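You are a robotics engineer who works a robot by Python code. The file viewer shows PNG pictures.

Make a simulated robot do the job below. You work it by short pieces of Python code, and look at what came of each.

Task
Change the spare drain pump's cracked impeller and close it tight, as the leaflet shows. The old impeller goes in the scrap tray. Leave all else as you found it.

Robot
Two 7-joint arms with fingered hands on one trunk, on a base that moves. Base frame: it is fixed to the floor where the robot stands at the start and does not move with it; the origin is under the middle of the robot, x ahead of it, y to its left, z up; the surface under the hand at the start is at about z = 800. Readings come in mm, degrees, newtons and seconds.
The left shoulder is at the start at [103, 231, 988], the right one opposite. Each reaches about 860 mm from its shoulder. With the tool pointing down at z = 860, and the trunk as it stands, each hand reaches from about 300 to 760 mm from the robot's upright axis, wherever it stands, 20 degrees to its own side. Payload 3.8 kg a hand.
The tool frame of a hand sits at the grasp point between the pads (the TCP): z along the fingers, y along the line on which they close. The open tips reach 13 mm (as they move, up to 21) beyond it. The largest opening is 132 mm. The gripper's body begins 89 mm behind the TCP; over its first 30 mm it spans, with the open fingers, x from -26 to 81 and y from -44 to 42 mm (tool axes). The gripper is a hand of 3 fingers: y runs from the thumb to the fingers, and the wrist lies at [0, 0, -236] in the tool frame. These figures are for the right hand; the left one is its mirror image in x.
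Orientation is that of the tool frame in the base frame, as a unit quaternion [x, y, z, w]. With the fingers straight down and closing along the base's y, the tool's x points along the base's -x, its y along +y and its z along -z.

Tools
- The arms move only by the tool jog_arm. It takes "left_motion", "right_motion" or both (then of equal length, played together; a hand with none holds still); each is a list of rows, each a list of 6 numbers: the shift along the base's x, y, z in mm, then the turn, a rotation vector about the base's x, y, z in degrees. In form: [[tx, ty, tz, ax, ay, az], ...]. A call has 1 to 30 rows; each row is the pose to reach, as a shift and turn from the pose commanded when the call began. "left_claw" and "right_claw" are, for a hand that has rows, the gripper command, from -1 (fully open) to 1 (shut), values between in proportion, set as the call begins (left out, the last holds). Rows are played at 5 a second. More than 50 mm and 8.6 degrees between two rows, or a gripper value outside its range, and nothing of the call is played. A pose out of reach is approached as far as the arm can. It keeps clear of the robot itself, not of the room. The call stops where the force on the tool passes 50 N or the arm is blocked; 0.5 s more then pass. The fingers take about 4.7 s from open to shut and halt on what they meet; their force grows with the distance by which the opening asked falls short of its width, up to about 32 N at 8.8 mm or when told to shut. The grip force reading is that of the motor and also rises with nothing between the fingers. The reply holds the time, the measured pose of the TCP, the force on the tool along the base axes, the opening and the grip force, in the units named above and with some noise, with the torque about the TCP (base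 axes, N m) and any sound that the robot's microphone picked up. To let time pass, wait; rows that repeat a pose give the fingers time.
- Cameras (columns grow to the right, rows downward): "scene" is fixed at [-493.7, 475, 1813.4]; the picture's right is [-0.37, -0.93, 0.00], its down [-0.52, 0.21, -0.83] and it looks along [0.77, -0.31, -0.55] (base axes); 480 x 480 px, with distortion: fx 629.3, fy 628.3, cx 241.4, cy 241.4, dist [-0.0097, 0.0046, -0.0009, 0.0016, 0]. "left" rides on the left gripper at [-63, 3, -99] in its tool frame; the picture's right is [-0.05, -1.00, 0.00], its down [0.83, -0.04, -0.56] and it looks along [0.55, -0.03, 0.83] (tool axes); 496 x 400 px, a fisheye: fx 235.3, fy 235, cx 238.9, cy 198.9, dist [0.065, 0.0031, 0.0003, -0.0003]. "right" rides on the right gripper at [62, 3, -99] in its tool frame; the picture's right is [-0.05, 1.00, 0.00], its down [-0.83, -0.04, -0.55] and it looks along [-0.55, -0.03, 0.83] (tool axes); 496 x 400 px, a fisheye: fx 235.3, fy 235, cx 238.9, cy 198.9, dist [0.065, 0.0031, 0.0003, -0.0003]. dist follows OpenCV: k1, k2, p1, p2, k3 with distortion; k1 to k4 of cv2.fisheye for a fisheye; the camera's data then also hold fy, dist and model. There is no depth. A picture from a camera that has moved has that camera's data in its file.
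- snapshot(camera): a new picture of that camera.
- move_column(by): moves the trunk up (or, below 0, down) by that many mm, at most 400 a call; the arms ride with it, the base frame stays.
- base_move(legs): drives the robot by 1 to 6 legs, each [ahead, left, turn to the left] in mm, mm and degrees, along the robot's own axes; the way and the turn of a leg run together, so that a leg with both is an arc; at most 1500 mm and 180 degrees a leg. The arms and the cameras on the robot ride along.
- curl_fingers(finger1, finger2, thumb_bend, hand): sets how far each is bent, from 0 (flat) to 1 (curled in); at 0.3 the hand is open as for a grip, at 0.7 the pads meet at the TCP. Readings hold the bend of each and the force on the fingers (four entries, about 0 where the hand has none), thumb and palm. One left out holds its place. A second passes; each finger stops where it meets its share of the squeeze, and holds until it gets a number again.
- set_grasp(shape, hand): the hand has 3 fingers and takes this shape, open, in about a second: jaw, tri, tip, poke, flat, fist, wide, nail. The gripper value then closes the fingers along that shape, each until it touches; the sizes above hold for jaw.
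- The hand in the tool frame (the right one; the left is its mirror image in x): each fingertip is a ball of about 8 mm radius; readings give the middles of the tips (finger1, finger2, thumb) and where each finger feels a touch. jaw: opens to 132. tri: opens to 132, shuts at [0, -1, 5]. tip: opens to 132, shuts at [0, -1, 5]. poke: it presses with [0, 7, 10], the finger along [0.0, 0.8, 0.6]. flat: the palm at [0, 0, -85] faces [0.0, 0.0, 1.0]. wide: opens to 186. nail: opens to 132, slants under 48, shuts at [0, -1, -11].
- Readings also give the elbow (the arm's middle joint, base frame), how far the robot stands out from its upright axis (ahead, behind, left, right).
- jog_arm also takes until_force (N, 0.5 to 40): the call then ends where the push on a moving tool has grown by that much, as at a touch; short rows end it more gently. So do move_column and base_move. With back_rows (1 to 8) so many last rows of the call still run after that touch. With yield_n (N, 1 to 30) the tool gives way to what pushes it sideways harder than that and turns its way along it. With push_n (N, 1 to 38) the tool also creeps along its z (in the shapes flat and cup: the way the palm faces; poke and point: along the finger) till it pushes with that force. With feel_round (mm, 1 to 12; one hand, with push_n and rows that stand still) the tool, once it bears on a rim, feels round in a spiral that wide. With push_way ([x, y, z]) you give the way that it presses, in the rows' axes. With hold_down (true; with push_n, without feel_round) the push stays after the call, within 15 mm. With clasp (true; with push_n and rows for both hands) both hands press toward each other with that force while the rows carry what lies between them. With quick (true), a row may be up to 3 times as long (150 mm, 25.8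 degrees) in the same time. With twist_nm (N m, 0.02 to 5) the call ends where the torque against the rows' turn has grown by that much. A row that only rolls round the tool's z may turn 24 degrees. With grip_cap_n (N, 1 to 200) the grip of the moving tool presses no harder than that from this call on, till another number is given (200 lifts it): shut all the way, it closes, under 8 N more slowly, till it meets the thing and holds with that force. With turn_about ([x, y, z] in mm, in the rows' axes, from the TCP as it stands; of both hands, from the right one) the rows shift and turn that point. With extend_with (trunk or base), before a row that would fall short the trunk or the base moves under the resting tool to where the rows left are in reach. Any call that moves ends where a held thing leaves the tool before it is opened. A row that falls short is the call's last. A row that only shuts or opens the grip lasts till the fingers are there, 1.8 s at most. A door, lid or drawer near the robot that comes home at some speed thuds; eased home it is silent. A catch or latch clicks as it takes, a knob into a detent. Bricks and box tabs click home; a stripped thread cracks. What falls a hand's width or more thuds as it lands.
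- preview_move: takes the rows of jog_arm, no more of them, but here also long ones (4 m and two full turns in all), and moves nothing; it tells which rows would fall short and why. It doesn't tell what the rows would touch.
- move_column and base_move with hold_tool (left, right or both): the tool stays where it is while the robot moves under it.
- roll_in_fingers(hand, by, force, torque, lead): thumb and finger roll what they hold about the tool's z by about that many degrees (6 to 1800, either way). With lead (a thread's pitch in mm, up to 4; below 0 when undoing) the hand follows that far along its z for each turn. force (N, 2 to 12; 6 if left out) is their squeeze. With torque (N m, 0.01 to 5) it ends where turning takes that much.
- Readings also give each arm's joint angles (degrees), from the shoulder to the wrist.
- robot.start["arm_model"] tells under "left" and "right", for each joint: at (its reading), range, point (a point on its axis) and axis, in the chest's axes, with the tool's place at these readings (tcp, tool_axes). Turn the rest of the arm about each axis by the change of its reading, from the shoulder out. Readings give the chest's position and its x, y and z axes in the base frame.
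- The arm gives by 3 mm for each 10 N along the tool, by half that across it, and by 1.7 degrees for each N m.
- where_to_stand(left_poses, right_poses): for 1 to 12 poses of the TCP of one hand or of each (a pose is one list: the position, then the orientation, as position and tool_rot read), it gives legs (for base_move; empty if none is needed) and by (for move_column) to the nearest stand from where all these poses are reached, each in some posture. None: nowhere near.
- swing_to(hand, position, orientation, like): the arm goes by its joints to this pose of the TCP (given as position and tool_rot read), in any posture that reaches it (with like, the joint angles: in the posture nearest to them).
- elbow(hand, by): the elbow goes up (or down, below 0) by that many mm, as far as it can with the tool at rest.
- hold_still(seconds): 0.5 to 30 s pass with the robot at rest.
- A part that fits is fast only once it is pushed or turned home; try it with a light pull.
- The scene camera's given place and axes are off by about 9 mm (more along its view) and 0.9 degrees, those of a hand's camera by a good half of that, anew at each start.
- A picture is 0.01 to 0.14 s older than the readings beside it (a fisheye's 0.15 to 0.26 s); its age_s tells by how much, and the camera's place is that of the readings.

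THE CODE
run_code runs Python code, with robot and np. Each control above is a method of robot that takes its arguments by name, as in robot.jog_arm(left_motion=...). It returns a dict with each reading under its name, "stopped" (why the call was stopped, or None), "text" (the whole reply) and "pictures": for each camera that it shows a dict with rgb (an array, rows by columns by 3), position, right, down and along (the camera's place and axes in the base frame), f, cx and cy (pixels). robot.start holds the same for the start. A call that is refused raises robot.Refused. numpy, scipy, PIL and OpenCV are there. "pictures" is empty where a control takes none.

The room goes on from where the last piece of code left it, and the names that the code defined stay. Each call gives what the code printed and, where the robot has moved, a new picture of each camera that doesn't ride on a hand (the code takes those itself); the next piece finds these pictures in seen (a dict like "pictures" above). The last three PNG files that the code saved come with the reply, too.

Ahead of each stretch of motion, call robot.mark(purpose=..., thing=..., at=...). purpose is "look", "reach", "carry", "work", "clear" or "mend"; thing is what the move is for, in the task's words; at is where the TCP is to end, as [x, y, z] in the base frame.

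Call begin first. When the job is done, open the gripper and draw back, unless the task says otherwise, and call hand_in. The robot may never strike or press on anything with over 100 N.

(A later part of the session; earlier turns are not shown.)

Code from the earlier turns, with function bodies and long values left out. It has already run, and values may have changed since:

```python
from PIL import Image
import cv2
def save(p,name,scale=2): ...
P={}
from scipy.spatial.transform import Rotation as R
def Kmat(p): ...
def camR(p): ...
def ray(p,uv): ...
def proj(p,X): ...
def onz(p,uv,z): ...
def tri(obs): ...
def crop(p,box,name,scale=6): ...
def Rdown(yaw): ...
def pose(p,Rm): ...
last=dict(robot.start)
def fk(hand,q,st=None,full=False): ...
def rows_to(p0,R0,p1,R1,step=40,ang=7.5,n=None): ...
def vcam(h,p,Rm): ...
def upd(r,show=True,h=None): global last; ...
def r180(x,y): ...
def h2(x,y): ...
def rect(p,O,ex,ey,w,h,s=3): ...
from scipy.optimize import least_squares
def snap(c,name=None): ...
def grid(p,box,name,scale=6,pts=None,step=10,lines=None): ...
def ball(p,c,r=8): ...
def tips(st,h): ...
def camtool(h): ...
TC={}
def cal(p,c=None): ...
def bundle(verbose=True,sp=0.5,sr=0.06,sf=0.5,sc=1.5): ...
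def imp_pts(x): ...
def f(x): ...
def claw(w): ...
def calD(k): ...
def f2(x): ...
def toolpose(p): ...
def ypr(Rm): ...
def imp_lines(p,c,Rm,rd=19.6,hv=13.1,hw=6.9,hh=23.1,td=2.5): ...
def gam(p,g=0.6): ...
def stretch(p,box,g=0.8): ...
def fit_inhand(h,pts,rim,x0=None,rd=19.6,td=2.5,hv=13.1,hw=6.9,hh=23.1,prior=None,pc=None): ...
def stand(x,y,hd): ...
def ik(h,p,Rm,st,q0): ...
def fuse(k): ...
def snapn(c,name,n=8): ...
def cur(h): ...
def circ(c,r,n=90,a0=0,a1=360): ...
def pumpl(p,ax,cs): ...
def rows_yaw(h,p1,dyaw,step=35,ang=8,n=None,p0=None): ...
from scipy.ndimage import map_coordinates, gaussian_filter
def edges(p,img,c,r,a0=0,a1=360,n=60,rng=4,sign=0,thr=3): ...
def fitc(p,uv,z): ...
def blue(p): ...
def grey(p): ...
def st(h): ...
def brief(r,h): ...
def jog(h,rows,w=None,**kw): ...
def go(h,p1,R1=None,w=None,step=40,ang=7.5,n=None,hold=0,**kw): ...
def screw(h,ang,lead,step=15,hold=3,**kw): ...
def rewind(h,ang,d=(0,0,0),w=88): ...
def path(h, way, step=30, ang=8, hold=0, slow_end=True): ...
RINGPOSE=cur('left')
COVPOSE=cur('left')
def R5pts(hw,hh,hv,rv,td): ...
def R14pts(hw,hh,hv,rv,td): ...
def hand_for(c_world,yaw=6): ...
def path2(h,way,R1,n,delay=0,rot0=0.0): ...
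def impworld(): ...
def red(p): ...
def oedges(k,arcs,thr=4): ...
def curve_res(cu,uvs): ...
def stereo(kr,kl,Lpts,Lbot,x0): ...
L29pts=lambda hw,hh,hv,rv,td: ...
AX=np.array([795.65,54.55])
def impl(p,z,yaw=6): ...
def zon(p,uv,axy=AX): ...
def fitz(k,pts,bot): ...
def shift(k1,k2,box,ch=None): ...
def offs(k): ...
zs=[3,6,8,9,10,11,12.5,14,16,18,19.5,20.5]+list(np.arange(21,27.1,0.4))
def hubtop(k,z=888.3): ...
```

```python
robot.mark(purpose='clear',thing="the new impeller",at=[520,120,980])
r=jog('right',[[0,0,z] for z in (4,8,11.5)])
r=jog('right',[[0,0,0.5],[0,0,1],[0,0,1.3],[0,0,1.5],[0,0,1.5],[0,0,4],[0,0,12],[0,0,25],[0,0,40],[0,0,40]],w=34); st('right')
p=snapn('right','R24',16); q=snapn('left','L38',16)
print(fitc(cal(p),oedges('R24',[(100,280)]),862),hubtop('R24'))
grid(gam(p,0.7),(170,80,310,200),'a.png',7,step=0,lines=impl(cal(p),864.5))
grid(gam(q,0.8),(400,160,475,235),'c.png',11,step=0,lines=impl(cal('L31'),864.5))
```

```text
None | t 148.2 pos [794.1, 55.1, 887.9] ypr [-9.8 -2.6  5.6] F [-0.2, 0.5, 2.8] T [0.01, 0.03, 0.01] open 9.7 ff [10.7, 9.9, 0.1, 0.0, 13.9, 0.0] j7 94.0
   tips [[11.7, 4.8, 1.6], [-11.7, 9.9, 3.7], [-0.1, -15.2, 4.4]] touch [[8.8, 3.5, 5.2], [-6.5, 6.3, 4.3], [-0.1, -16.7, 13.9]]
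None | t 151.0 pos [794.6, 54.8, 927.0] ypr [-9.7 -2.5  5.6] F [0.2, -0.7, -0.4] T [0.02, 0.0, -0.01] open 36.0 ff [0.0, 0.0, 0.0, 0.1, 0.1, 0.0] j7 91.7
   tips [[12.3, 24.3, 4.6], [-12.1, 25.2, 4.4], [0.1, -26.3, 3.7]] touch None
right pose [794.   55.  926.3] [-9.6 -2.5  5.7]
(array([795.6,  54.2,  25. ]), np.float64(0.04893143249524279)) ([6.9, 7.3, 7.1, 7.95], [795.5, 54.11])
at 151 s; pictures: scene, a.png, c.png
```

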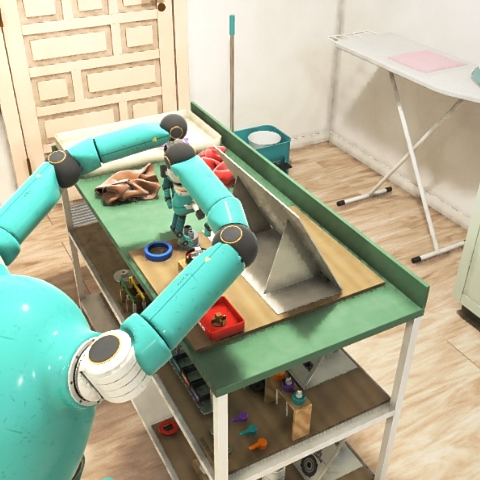

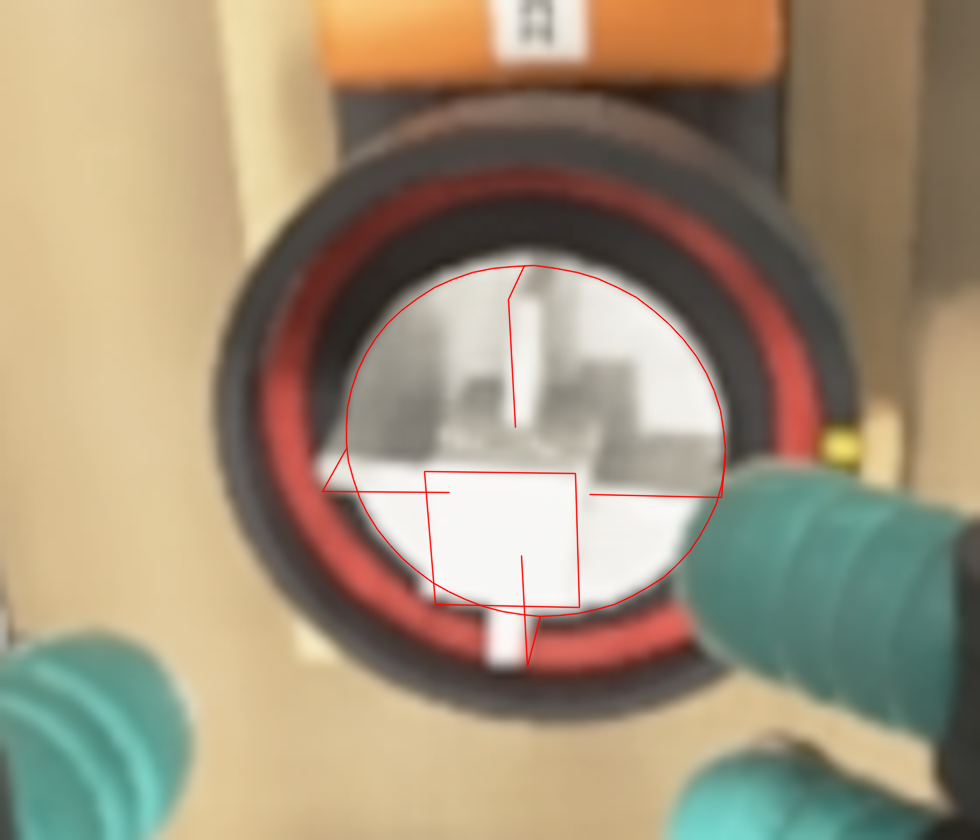

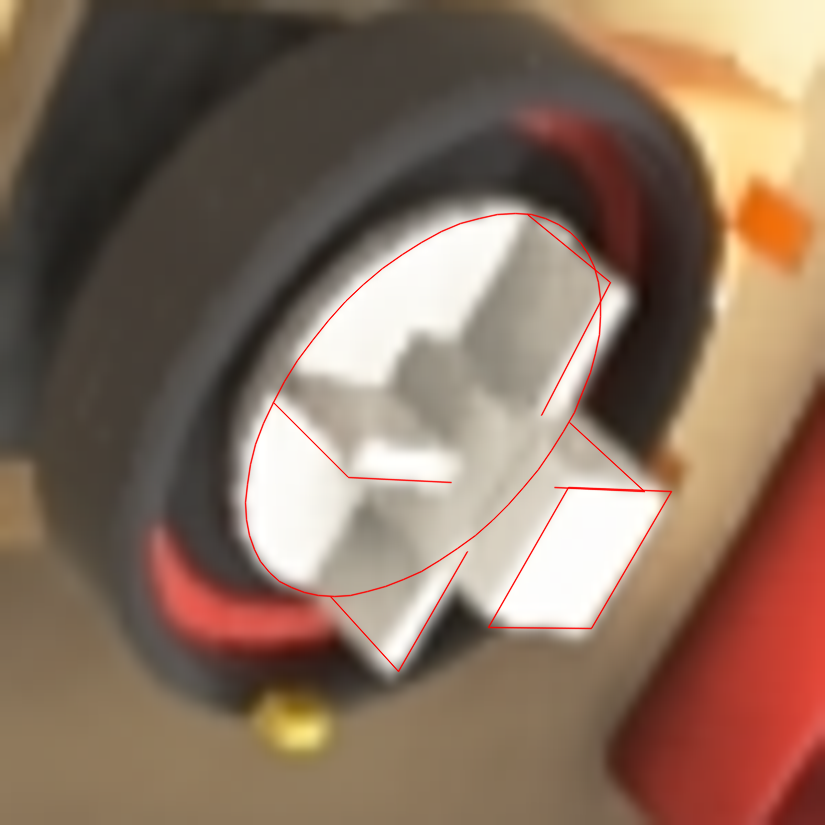

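```python
print(COVPOSE[0],ypr(COVPOSE[1]))
rrows=path2('right',[[760,80,945],[620,185,935]],Rdown(-36),14); rrows+=[rrows[-1]]*2
lrows=path2('left',[[940,42.5,903],[925.2,40.4,893]],Rdown(-84.2),14,delay=4); lrows+=[lrows[-1]]*2
robot.mark(purpose='reach',thing="the pump's grey cover",at=[925,40,838])
r=upd(robot.jog_arm(left_motion=lrows,right_motion=rrows,left_claw=claw(64),right_claw=claw(110)),False); brief(r,'left');brief(r,'right'); st('left');st('right')
q=snapn('left','L39',16); p=snapn('right','R25',16); save(p,'b.png')
dz=838.1-890
grid(q,(140,70,340,240),'a.png',5,lines=pumpl(cal(q),[925.2,40.4],[(31,870+dz),(27.2,897+dz),(10,924.3+dz)]))
```

```text
[924.9  40.6 838.1] [ -0.1   0.2 -84.1]
None | t 154.4 pos [924.9, 39.5, 892.2] ypr [  0.3   0.1 -84.2] F [0.16, -0.13, 0.32] T [0.03, 0.03, -0.03] open 62.9 ff [0.1, 0.0, 0.0, 0.0, 0.1, 0.0] j7 -69.2
   tips [[-11.7, 40.8, 4.9], [11.8, 40.2, 4.9], [-0.1, -41.1, 4.2]] touch None
None | t 154.4 pos [620.8, 185.9, 935.1] ypr [ -0.4   0.  -36.1] F [-0.02, 0.51, -0.19] T [0.03, 0.04, 0.0] open 111.0 ff [0.0, 0.0, 0.1, 0.0, 0.0, 0.1] j7 156.1
   tips [[12.0, 63.3, 5.4], [-11.7, 62.5, 4.8], [0.0, -64.5, 4.4]] touch None
left pose [924.6  39.3 892.2] [  0.3   0.2 -84.2]
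right pose [620.4 185.3 934.9] [ -0.4  -0.2 -36.1]
at 154 s; pictures: scene, b.png, a.png
```

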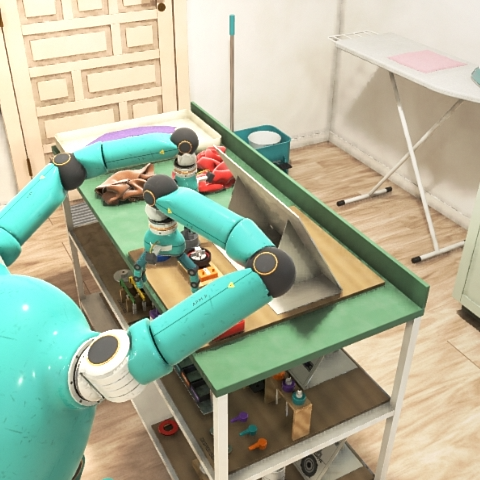

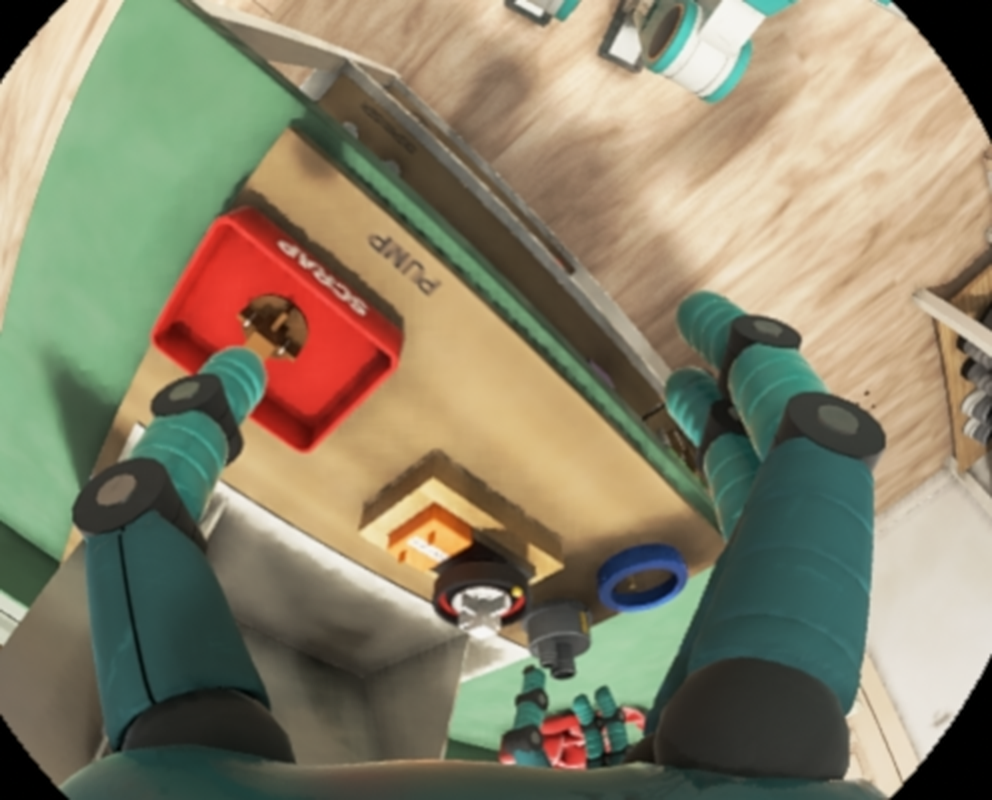

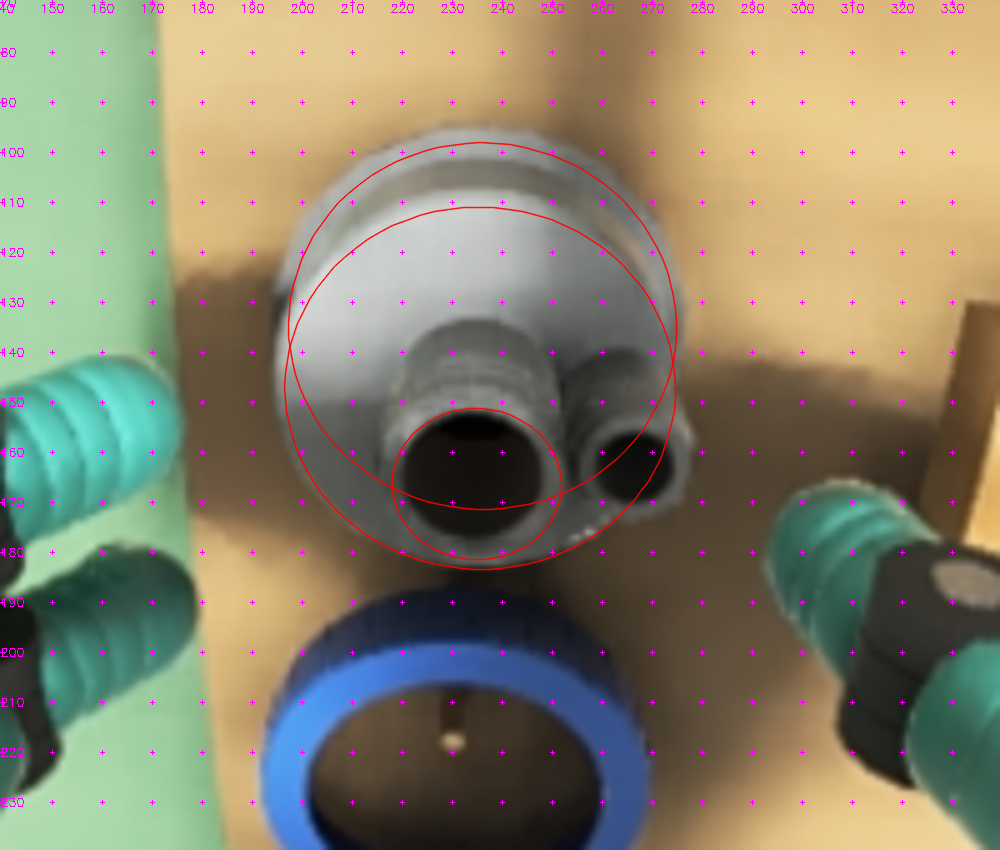

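```python
print(last['right_elbow'])
r=go('left',[925.5,39.6,838.3],R.from_euler('xyz',[-0.1,0.2,-84.15],degrees=True)*Rdown(0),step=11,hold=1)
r=jog('left',[[0,0,0]]*4,w=0,grip_cap_n=20); st('left')
q=snapn('left','L40',16)
for n,b in dict(inlet=(205,200,262,245),outlet=(264,203,298,235),top=(205,118,270,140)).items(): print(n,shift('Lcov','L40',b),shift('Lcov','L19',b))
Image.fromarray(np.hstack([grid(gam(P[k],0.7),(165,95,305,250),None,5,step=10) for k in ('Lcov','L40')])).save('a.png')
```

```text
[356.1, 60.9, 1116.9]
None | t 155.7 pos [926.8, 40.4, 838.8] ypr [ -0.3   0.2 -84.2] F [-0.9, -0.3, -0.5] T [0.0, -0.03, 0.01] open 62.9 ff [0.1, 0.1, 0.1, 0.0, 0.1, 0.1] j7 -67.4
   tips [[-11.7, 40.8, 4.9], [11.8, 40.2, 4.9], [-0.1, -41.1, 4.2]] touch None
None | t 157.5 pos [926.8, 40.5, 838.9] ypr [ -0.3   0.2 -84.2] F [-0.07, -0.13, -0.01] T [-0.01, 0.01, -0.01] open 48.6 ff [9.1, 9.0, 0.0, 0.1, 18.0, 0.1] j7 -67.3
   tips [[-12.0, 33.3, 5.3], [12.2, 32.1, 4.6], [-0.2, -31.4, 4.4]] touch [[-10.1, 28.3, 4.9], [9.7, 27.2, 5.6], [-1.0, -26.1, 3.9]]
left pose [926.6  40.1 839.2] [ -0.3   0.1 -84.2]
inlet [-1.61, 0.27] [2.82, 0.72]
outlet [-1.09, -0.39] [2.39, 0.49]
top [-4.59, 0.2] [-2.53, 0.65]
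at 158 s; pictures: scene, a.png
```

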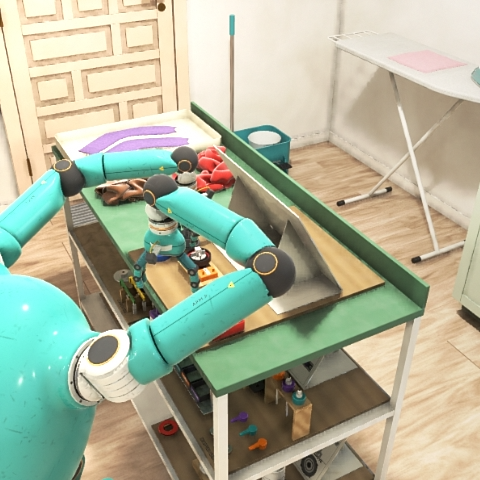

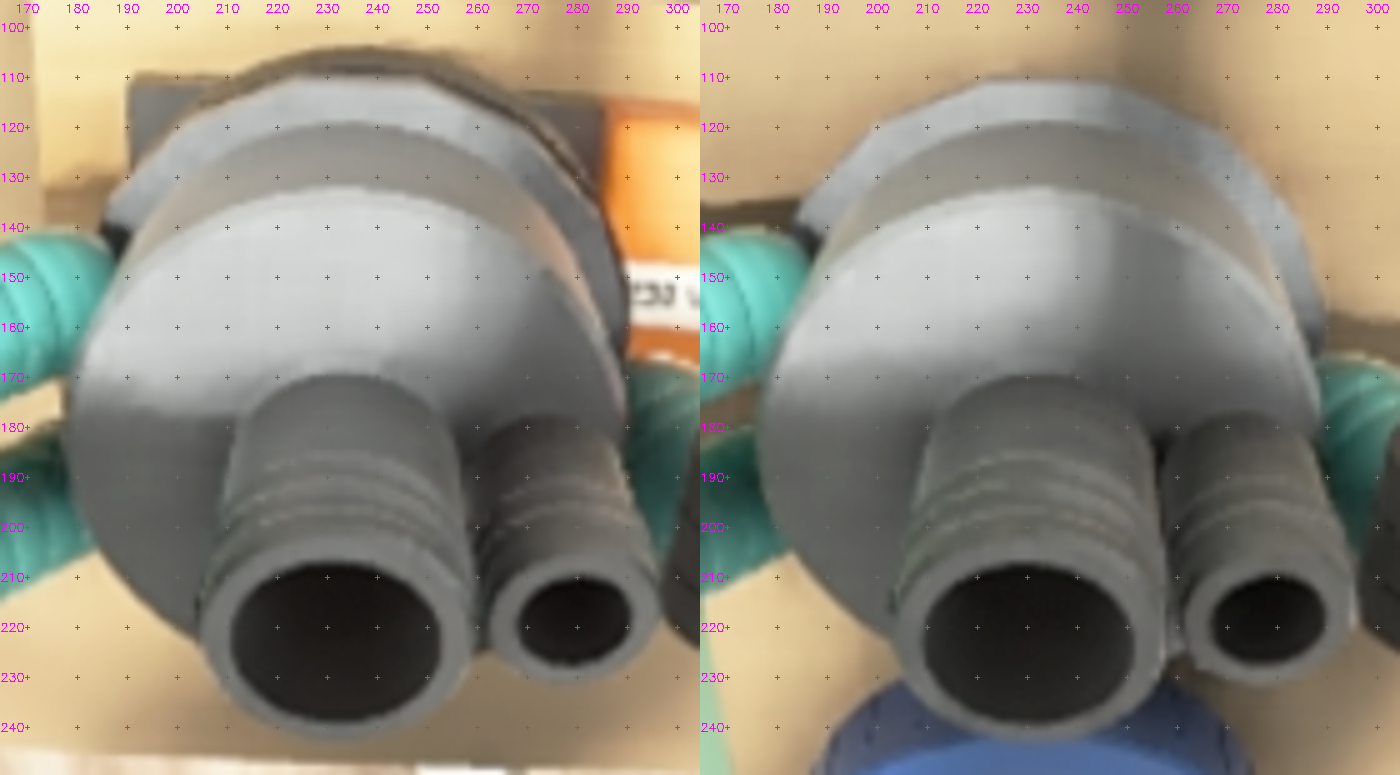

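```python
robot.mark(purpose='carry',thing="the pump's grey cover",at=[794.3,54.8,890])
x,y,z=cur('left')[0]
r=jog('left',[[0,0,6]]+path('left',[([x,y,875],0),([x-15,y+2,920],0),([850,49,938],0),([798,54.4,932],0),([794.3,54.8,922],0)],step=26,hold=2)); st('left')
q=snapn('left','L41',16); p=snapn('right','R26',16)
def relpose(k0,k1,pts):
    # shift (base x,y,z) that must be added to picture k1's pose to agree with picture k0
    a,b=cal(k0),cal(k1); obs=[]
    for X_ in pts:
        X_=np.array(X_,float); ex=np.array([1.,0,0]); ey=np.array([0,1.,0])
        A=rect(a,X_-[7,7,0],ex,ey,14,14,4).astype(np.float32); B=rect(b,X_-[11,11,0],ex,ey,22,22,4).astype(np.float32)
        m=cv2.matchTemplate(B,A,cv2.TM_CCOEFF_NORMED); j,i=np.unravel_index(m.argmax(),m.shape); d=np.array([i/4-4,j/4-4,0]); print('  ',X_,d,round(float(m.max()),2))
        if m.max()>0.6: obs.append((X_,proj(b,X_+d)[0]))
    def f(t):
        bb=dict(b); bb['position']=b['position']+t; return np.concatenate([proj(bb,X_)[0]-uv for X_,uv in obs]+[t/5])
    return least_squares(f,np.zeros(3),loss='soft_l1',f_scale=0.5).x
REF=list(onz(cal('Lcov'),[(170.5,88.5),(352,102.5)],833.5))+list(onz(cal('Lcov'),[(190,109.5)],838))+list(onz(cal('Lcov'),[(326,150),(333,122)],846))
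t=relpose('Lcov','L41',REF); print('corr',t,'pose',toolpose(q)[0]+t,'seat',toolpose(P['Lcov'])[0])
print(fitc(cal(q),oedges('L41',[(230,320)]),862))
for n,b in dict(inlet=(205,200,262,245),outlet=(264,203,298,235)).items(): print(n,shift('Lcov','L41',b))
save(q,'a.png'); grid(gam(p,0.6),(200,265,280,365),'b.png',9,step=0)
```

```text
None | t 160.2 pos [793.7, 56.2, 921.4] ypr [ -0.3   0.2 -84.2] F [0.17, -0.2, -0.82] T [0.02, -0.03, -0.01] open 48.6 ff [9.1, 9.2, 0.1, 0.0, 17.9, 0.0] j7 -50.4
   tips [[-12.0, 33.3, 5.3], [12.2, 32.1, 4.6], [-0.2, -31.4, 4.4]] touch [[-10.9, 28.3, 5.1], [10.9, 27.5, 5.4], [-1.5, -26.1, 4.0]]
left pose [793.8  55.3 921.7] [ -0.4   0.1 -84.2]
   [844.6  21.6 833.5] [0.5 0.  0. ] 0.99
   [718.4   8.6 833.5] [ 0.2 -0.2  0. ] 0.99
   [829.3  33.7 838. ] [0.5 0.  0. ] 0.99
   [732.4  44.2 846. ] [ 0.8 -0.5  0. ] 0.93
   [734.   23.6 846. ] [-0.8  0.   0. ] 0.97
corr [-0.4  0.2 -0.4] pose [793.4  55.5 921.3] seat [794.6  55.3 889.9]
(array([795.4,  57.4,  27.4]), np.float64(0.20876638926754687))
inlet [-1.75, 0.69]
outlet [-0.9, -0.35]
at 160 s; pictures: scene, a.png, b.png
```

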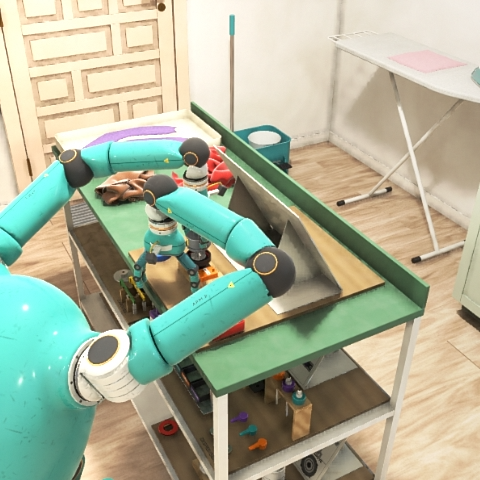

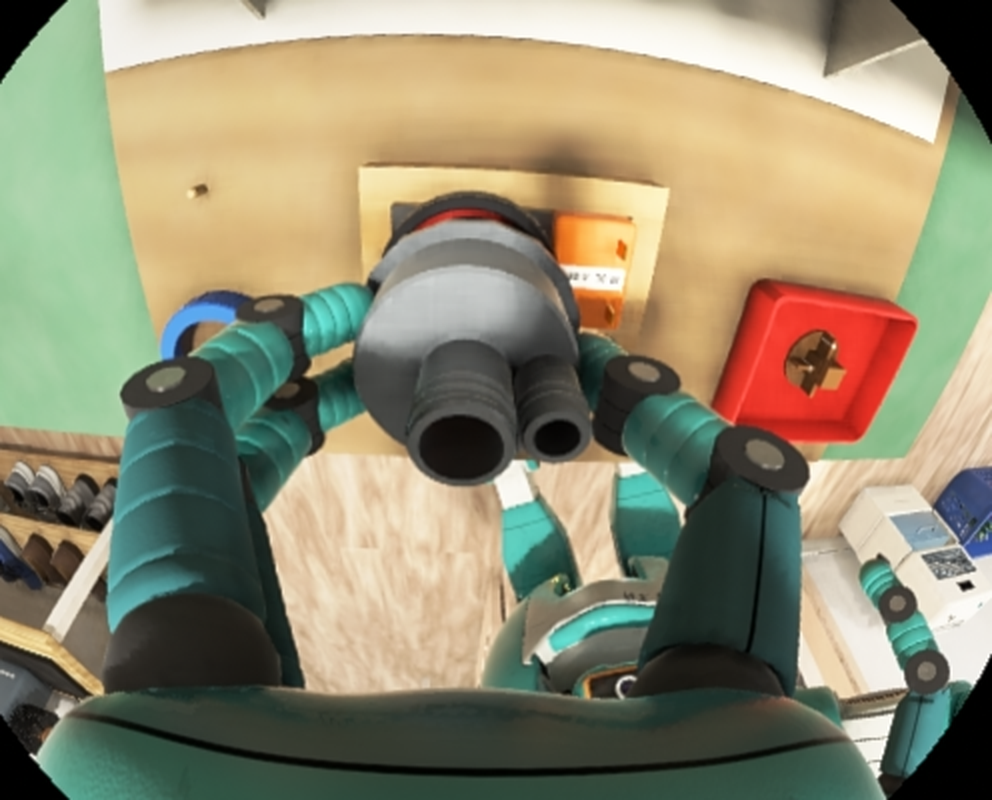

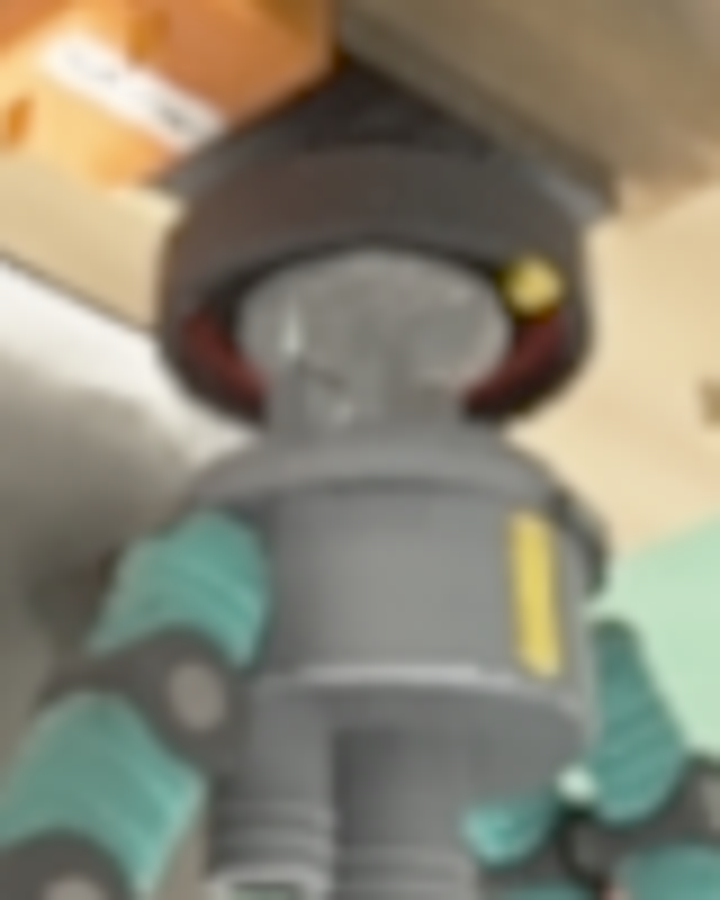

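```python
zs=[4,8,12,16,19,21,23,24,25,26,27,28,29,30,30.7,31.4,32.1,32.8,33.5,34.2,35]
r=jog('left',[[0.6*min(1,z/12),-0.3*min(1,z/12),-z,0,0,-1*min(1,z/12)] for z in zs],until_force=4); st('left')
q=snapn('left','L42',16); p=snapn('right','R27',16)
t=relpose('Lcov','L42',REF); print('corr',t,'pose',toolpose(q)[0]+t,'seat',toolpose(P['Lcov'])[0])
for n,b in dict(inlet=(205,200,262,245),outlet=(264,203,298,235)).items(): print(n,shift('Lcov','L42',b))
Image.fromarray(np.hstack([grid(gam(P[k],0.7),(165,80,305,250),None,5,step=10) for k in ('Lcov','L42')])).save('a.png')
grid(gam(p,0.6),(200,265,280,365),'b.png',9,step=0)
```

```text
stopped in row 21 (left hand): the force on the tool changed by as much as was asked; the commanded pose now lies on the row's line, as far along as the tool got | t 165.1 pos [794.1, 55.1, 889.8] ypr [ -0.2  -0.1 -85.4] F [0.8, 0.0, 0.7] T [-0.04, -0.06, -0.02] open 47.8 ff [9.5, 9.4, 0.0, 0.1, 18.3, 0.0] j7 -50.0
   tips [[-11.5, 31.6, 5.4], [12.2, 30.9, 4.7], [0.2, -32.3, 4.2]] touch [[-10.8, 26.8, 4.7], [10.2, 26.2, 4.6], [-1.5, -27.3, 4.2]]
left pose [794.3  54.9 889.3] [ -0.2   0.1 -85.3]
   [844.6  21.6 833.5] [ 1.  -0.2  0. ] 0.99
   [718.4   8.6 833.5] [ 1.  -0.2  0. ] 0.99
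   [829.3  33.7 838. ] [1. 0. 0.] 1.0
   [732.4  44.2 846. ] [ 1.2 -0.2  0. ] 0.98
   [734.   23.6 846. ] [ 1.  -0.2  0. ] 0.97
corr [-1.   0.2  0.1] pose [793.2  55.  889.4] seat [794.6  55.3 889.9]
inlet [2.55, 0.09]
outlet [2.15, -0.82]
at 165 s; pictures: scene, a.png, b.png
```

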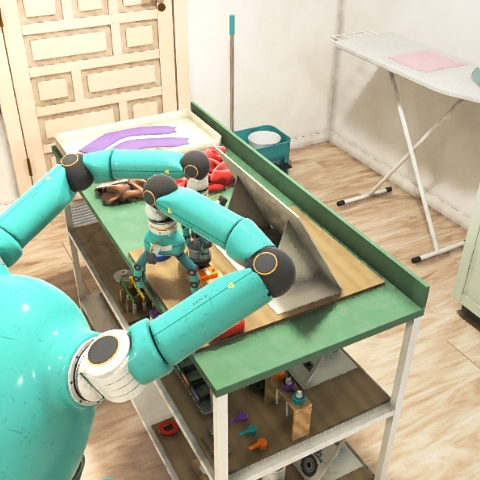

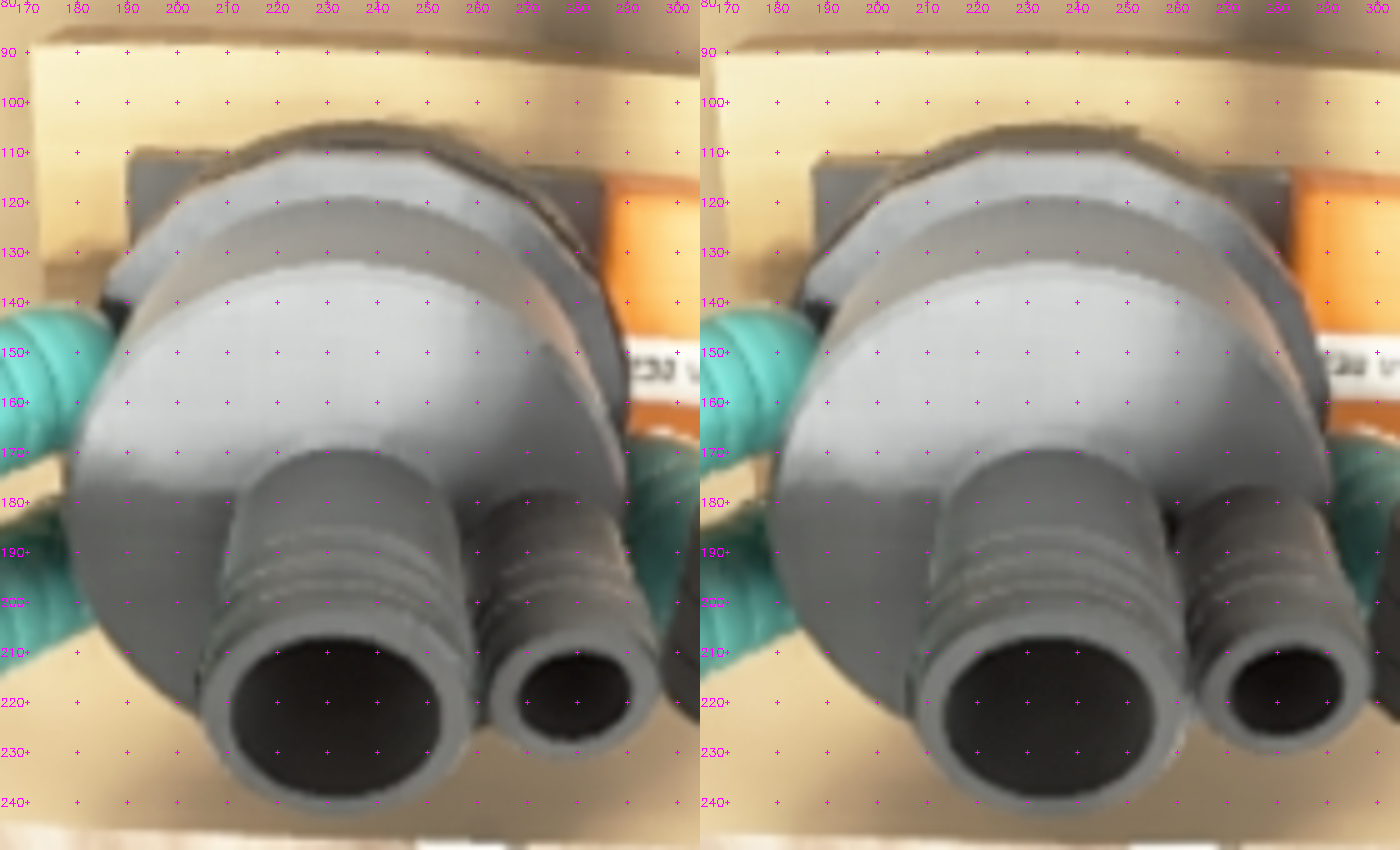

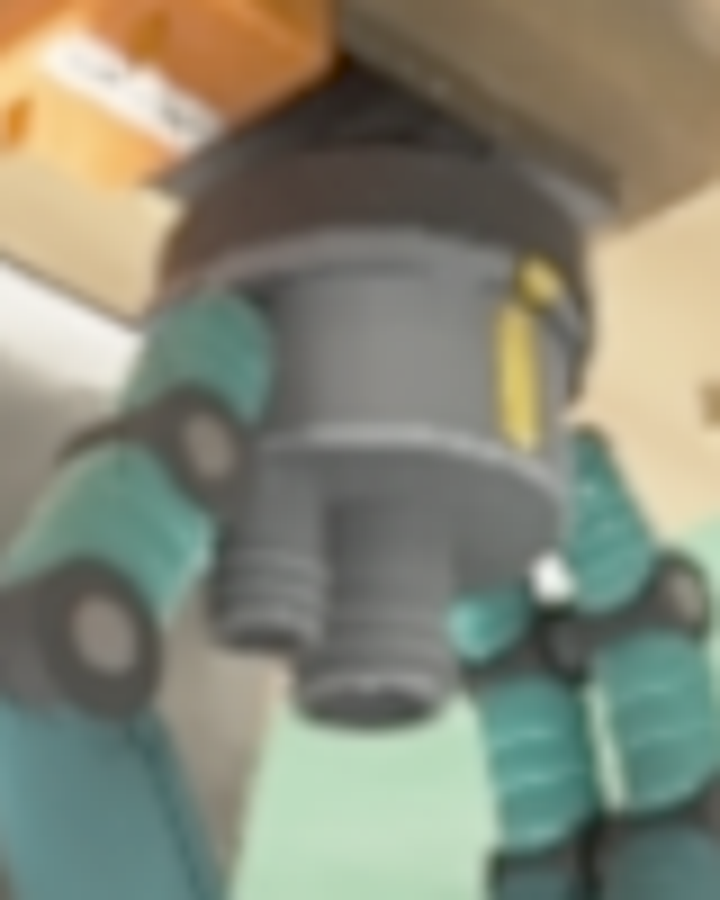

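```python
robot.mark(purpose='work',thing="the pump's grey cover",at=[795,55,889])
r=jog('left',[[0.7,0.1,0],[1.2,0.2,0],[1.2,0.2,-1.5],[1.2,0.2,-3],[1.2,0.2,-4.5],[1.2,0.2,-4.5],[1.2,0.2,-4.5]]); st('left')
robot.mark(purpose='clear',thing="the pump's grey cover",at=[795,55,950])
r=jog('left',[[0,0,2],[0,0,4],[0,0,4.5],[0,0,4.5]],w=82); st('left')
q=snapn('left','L43',16); p=snapn('right','R28',16)
def coverpose(k):
    t=relpose('L17',k,REF) if k!='L17' else np.zeros(3); p=cal(k); p['position']=p['position']+t; img=np.log(grey(p)+10)*50
    e=edges(p,img,[*AX,924],8,0,360,60,rng=5,sign=1,thr=2); a=fitc(p,e,924)[0]
    o=AX+[-19.4,-2]; e=edges(p,img,[*o,921],4.8,0,360,60,rng=5,sign=1,thr=2); Xe=onz(p,e,921)[:,:2]; b=least_squares(lambda x:np.linalg.norm(Xe-x[:2],axis=1)-x[2],[*o,5],loss='soft_l1',f_scale=0.2).x
    print(k,'inlet',np.round(a,2).tolist(),'outlet',np.round(b,2).tolist(),'yaw',np.degrees(np.arctan2(a[1]-b[1],a[0]-b[0])))
coverpose('L17');coverpose('L43')
Image.fromarray(np.hstack([grid(gam(P[k],0.7),(165,80,305,250),None,5,step=10) for k in ('L17','L43')])).save('a.png')
grid(gam(p,0.6),(200,265,280,365),'b.png',9,step=0)
```

```text
None | t 166.6 pos [796.3, 55.4, 889.6] ypr [ -0.4  -0.2 -85.2] F [1.11, -0.6, 8.96] T [0.02, 0.0, -0.03] open 47.8 ff [10.3, 9.9, 0.0, 0.1, 19.4, 0.0] j7 -50.0
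   tips [[-11.5, 31.6, 5.4], [12.2, 30.9, 4.7], [0.2, -32.3, 4.2]] touch [[-11.3, 26.7, 5.0], [10.4, 26.4, 5.1], [-1.0, -27.2, 3.1]]
left pose [795.5  55.1 889.2] [ -0.3  -0.1 -85.3]
None | t 167.9 pos [796.5, 55.5, 889.4] ypr [ -0.3   0.2 -85.2] F [-0.7, 1.1, -0.9] T [-0.02, 0.02, -0.01] open 79.4 ff [0.1, 0.0, 0.1, 0.1, 0.0, 0.0] j7 -50.1
   tips [[-11.7, 49.4, 5.2], [12.1, 47.6, 4.4], [0.2, -50.8, 4.0]] touch None
left pose [796.1  55.3 889.4] [ -0.3   0.2 -85.3]
L17 inlet [794.42, 54.87, 8.17] outlet [775.35, 52.08, 4.53] yaw 8.327016032613592
   [844.6  21.6 833.5] [1.5 0.  0. ] 0.99
   [718.4   8.6 833.5] [ 0.8 -0.2  0. ] 0.99
   [829.3  33.7 838. ] [1.5 0.  0. ] 1.0
   [732.4  44.2 846. ] [1. 0. 0.] 0.98
   [734.   23.6 846. ] [1. 0. 0.] 0.98
L43 inlet [795.31, 54.56, 8.21] outlet [776.28, 51.56, 4.55] yaw 8.968071001674712
at 168 s; pictures: scene, a.png, b.png
```

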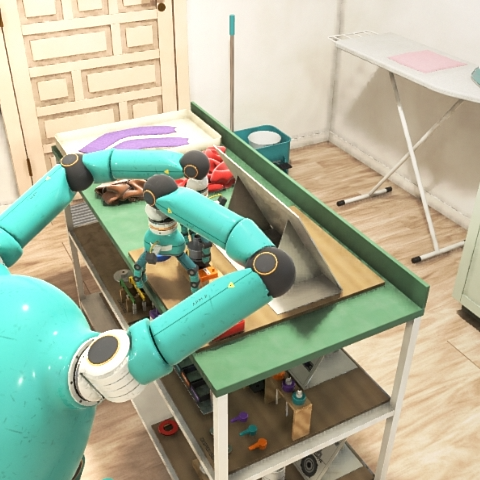

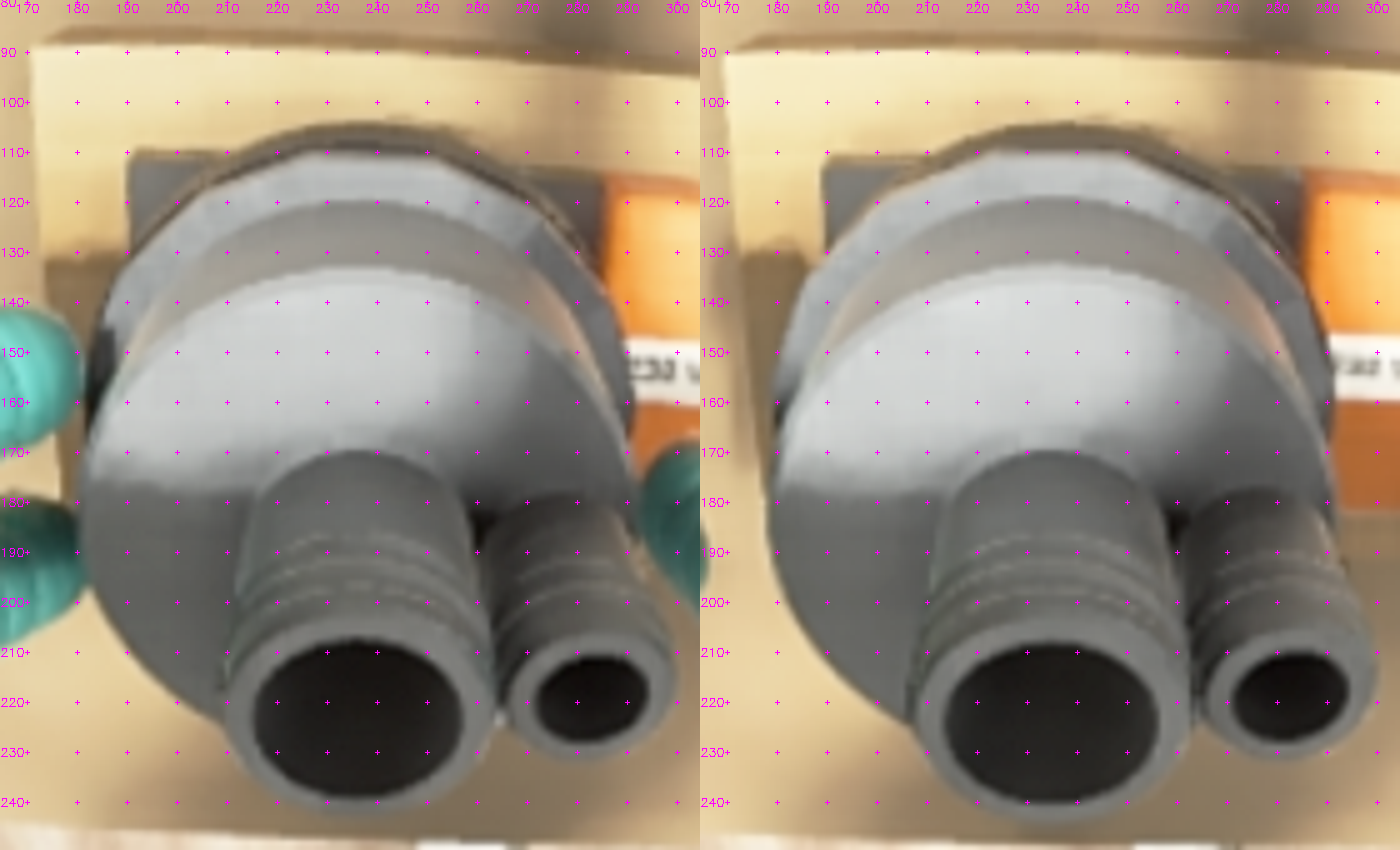

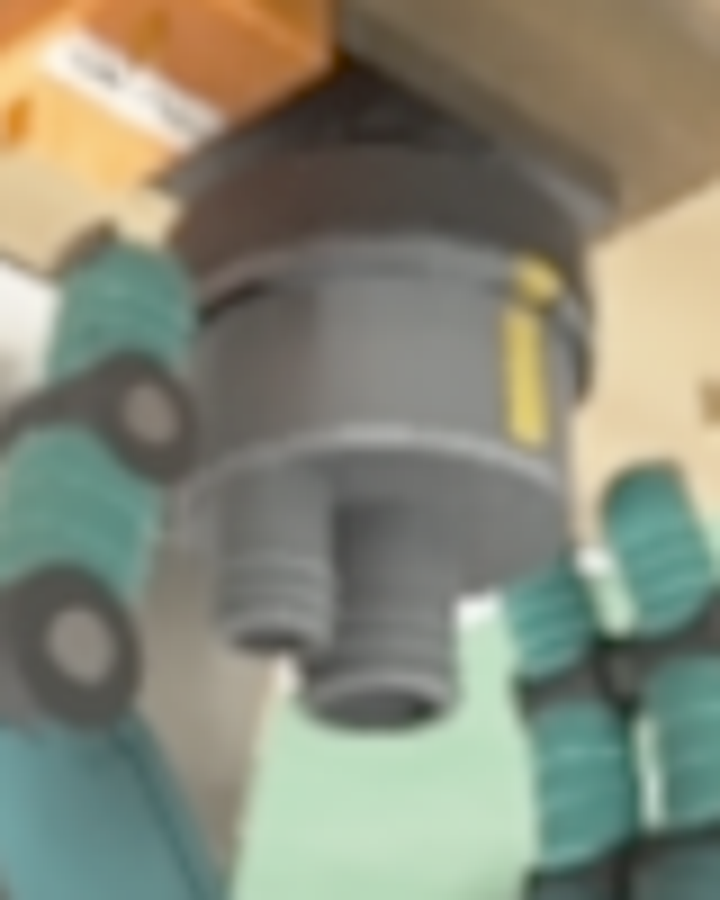

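```python
print(RINGPOSE[0])
robot.mark(purpose='reach',thing="the pump's blue ring",at=[917,128.5,826])
x,y,z=cur('left')[0]
rows=path('left',[([x,y,925],8),([x+5,y+3,950],30),([860,94,952],90),([912,125,925],150),([917.5,128.5,862],181.2)],step=25,ang=8.3,hold=2); print(len(rows))
r=jog('left',rows,w=84); st('left')
q=snapn('left','L44',16)
p=cal(q); e=edges(p,blue(p),[917.5,128.5,830],28.3,0,360,72,rng=6,sign=1,thr=5)
print([fitc(p,e,z) for z in (828,830)])
grid(q,(130,70,340,240),'a.png',5,pts=e,lines=pumpl(p,[917.8,128.5],[(36.7,829.5),(28.3,829.5)]))
```

```text
[917.3 128.5 826.2]
26
None | t 173.1 pos [917.5, 128.0, 860.2] ypr [-0.5  0.  95.8] F [-0.1, -0.48, -0.17] T [0.01, -0.01, 0.0] open 82.2 ff [0.0, 0.0, 0.0, 0.1, 0.1, 0.1] j7 121.1
   tips [[-11.7, 49.4, 5.2], [12.4, 50.5, 4.4], [-0.5, -51.3, 4.2]] touch None
left pose [917.4 129.  861.1] [-0.4  0.  95.9]
[(array([916.6, 130. ,  27.4]), np.float64(0.290936091159697)), (array([916.5, 130.9,  27. ]), np.float64(0.2861326466887384))]
at 173 s; pictures: scene, a.png
```

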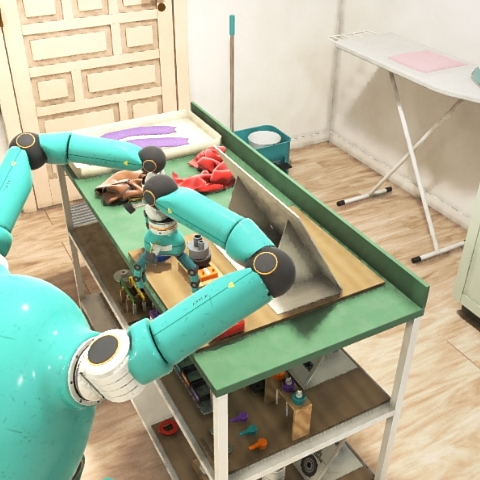

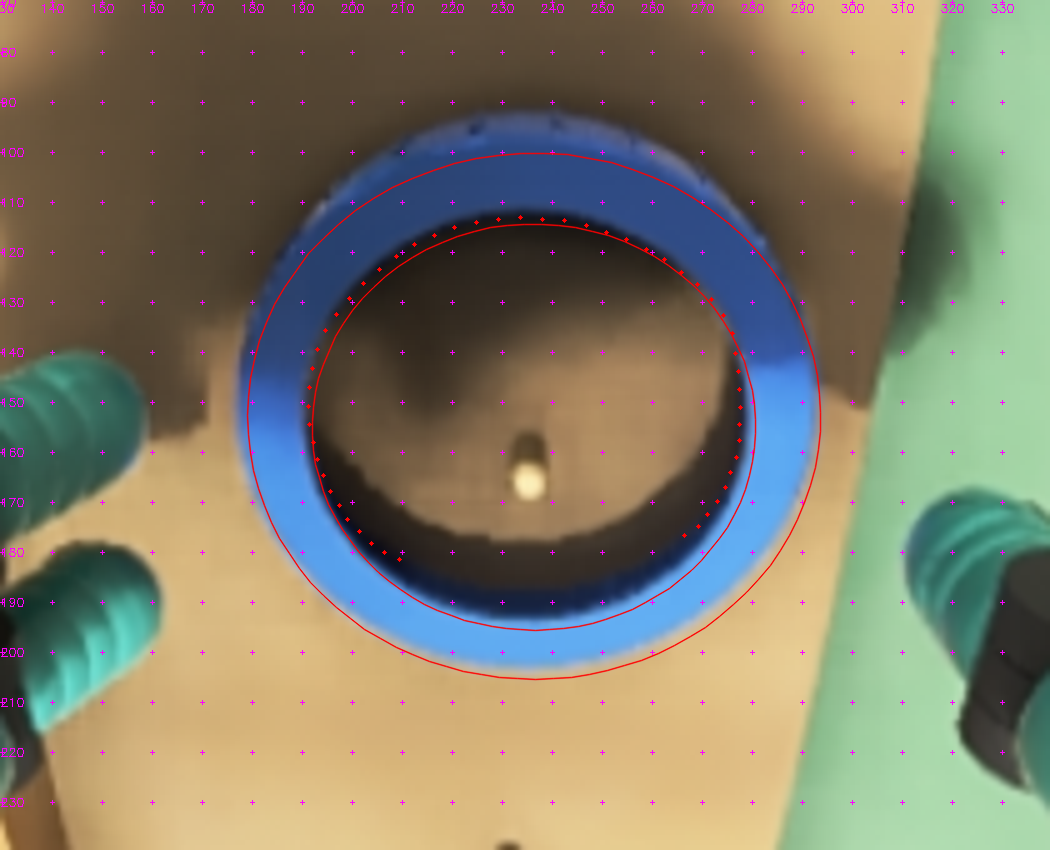

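```python
tx=cur('left')[1].apply([1,0,0])
r=jog('left',[[-0.5*min(1,z/25),0.8*min(1,z/25),-z,*(-0.4*min(1,z/25)*tx)] for z in (8,17,25,30,33,34.3,34.3)]); st('left')
r=jog('left',[[0,0,0]]*4,w=0,grip_cap_n=30); st('left')
q=snapn('left','L45',16)
def ringtool(k):
    pc=cal(TC['left']); a=P[k]['rgb'].astype(float); img=np.log(a[...,2]+12)*40
    X_=circ([0,0,-4],28.3,90); 
    e=edges(pc,img,[0,0,-4],28.3,0,360,90,rng=6,sign=1,thr=2)
    def f(x):
        Rm=R.from_rotvec([x[3],x[4],0],degrees=True); return curve_res(proj(pc,Rm.apply(circ([0,0,0],28.3,721))+x[:3]),e)
    s=least_squares(f,[0,0,-4,0,0],loss='soft_l1',f_scale=0.4); print(k,np.round(s.x,2).tolist(),len(e),np.median(np.abs(s.fun))); return s.x
ringtool('L16'); ringtool('L45')
Image.fromarray(np.hstack([grid(gam(P[k],0.7),(150,95,325,255),None,4,step=10) for k in ('L16','L45')])).save('a.png')
```

```text
None | t 174.6 pos [916.4, 129.6, 827.2] ypr [-0.1 -0.2 95.9] F [-0.2, -0.4, 0.9] T [-0.01, 0.01, 0.01] open 82.2 ff [0.0, 0.0, 0.0, 0.1, 0.0, 0.1] j7 122.0
   tips [[-11.7, 49.4, 5.2], [12.4, 50.5, 4.4], [-0.5, -51.3, 4.2]] touch None
left pose [916.9 130.1 826.7] [ 0.  -0.3 95.8]
None | t 176.4 pos [916.4, 129.5, 827.2] ypr [-0.1 -0.2 95.9] F [0.06, 0.02, 0.2] T [0.0, 0.03, 0.0] open 65.0 ff [14.5, 15.7, 0.0, 0.1, 30.0, 0.0] j7 122.0
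   tips [[-12.2, 39.4, 4.5], [12.1, 41.9, 5.4], [-0.1, -42.8, 4.1]] touch [[-10.0, 35.4, 5.2], [10.3, 35.8, 5.5], [-0.2, -37.6, 3.8]]
left pose [916.9 130.  826.7] [ 0.  -0.3 95.8]
L16 [0.62, 0.14, -7.02, 0.27, 0.34] 90 0.18857582051723337
L45 [0.56, 0.1, -2.06, 0.57, 0.99] 90 0.11663120717144984
at 176 s; pictures: scene, a.png
```

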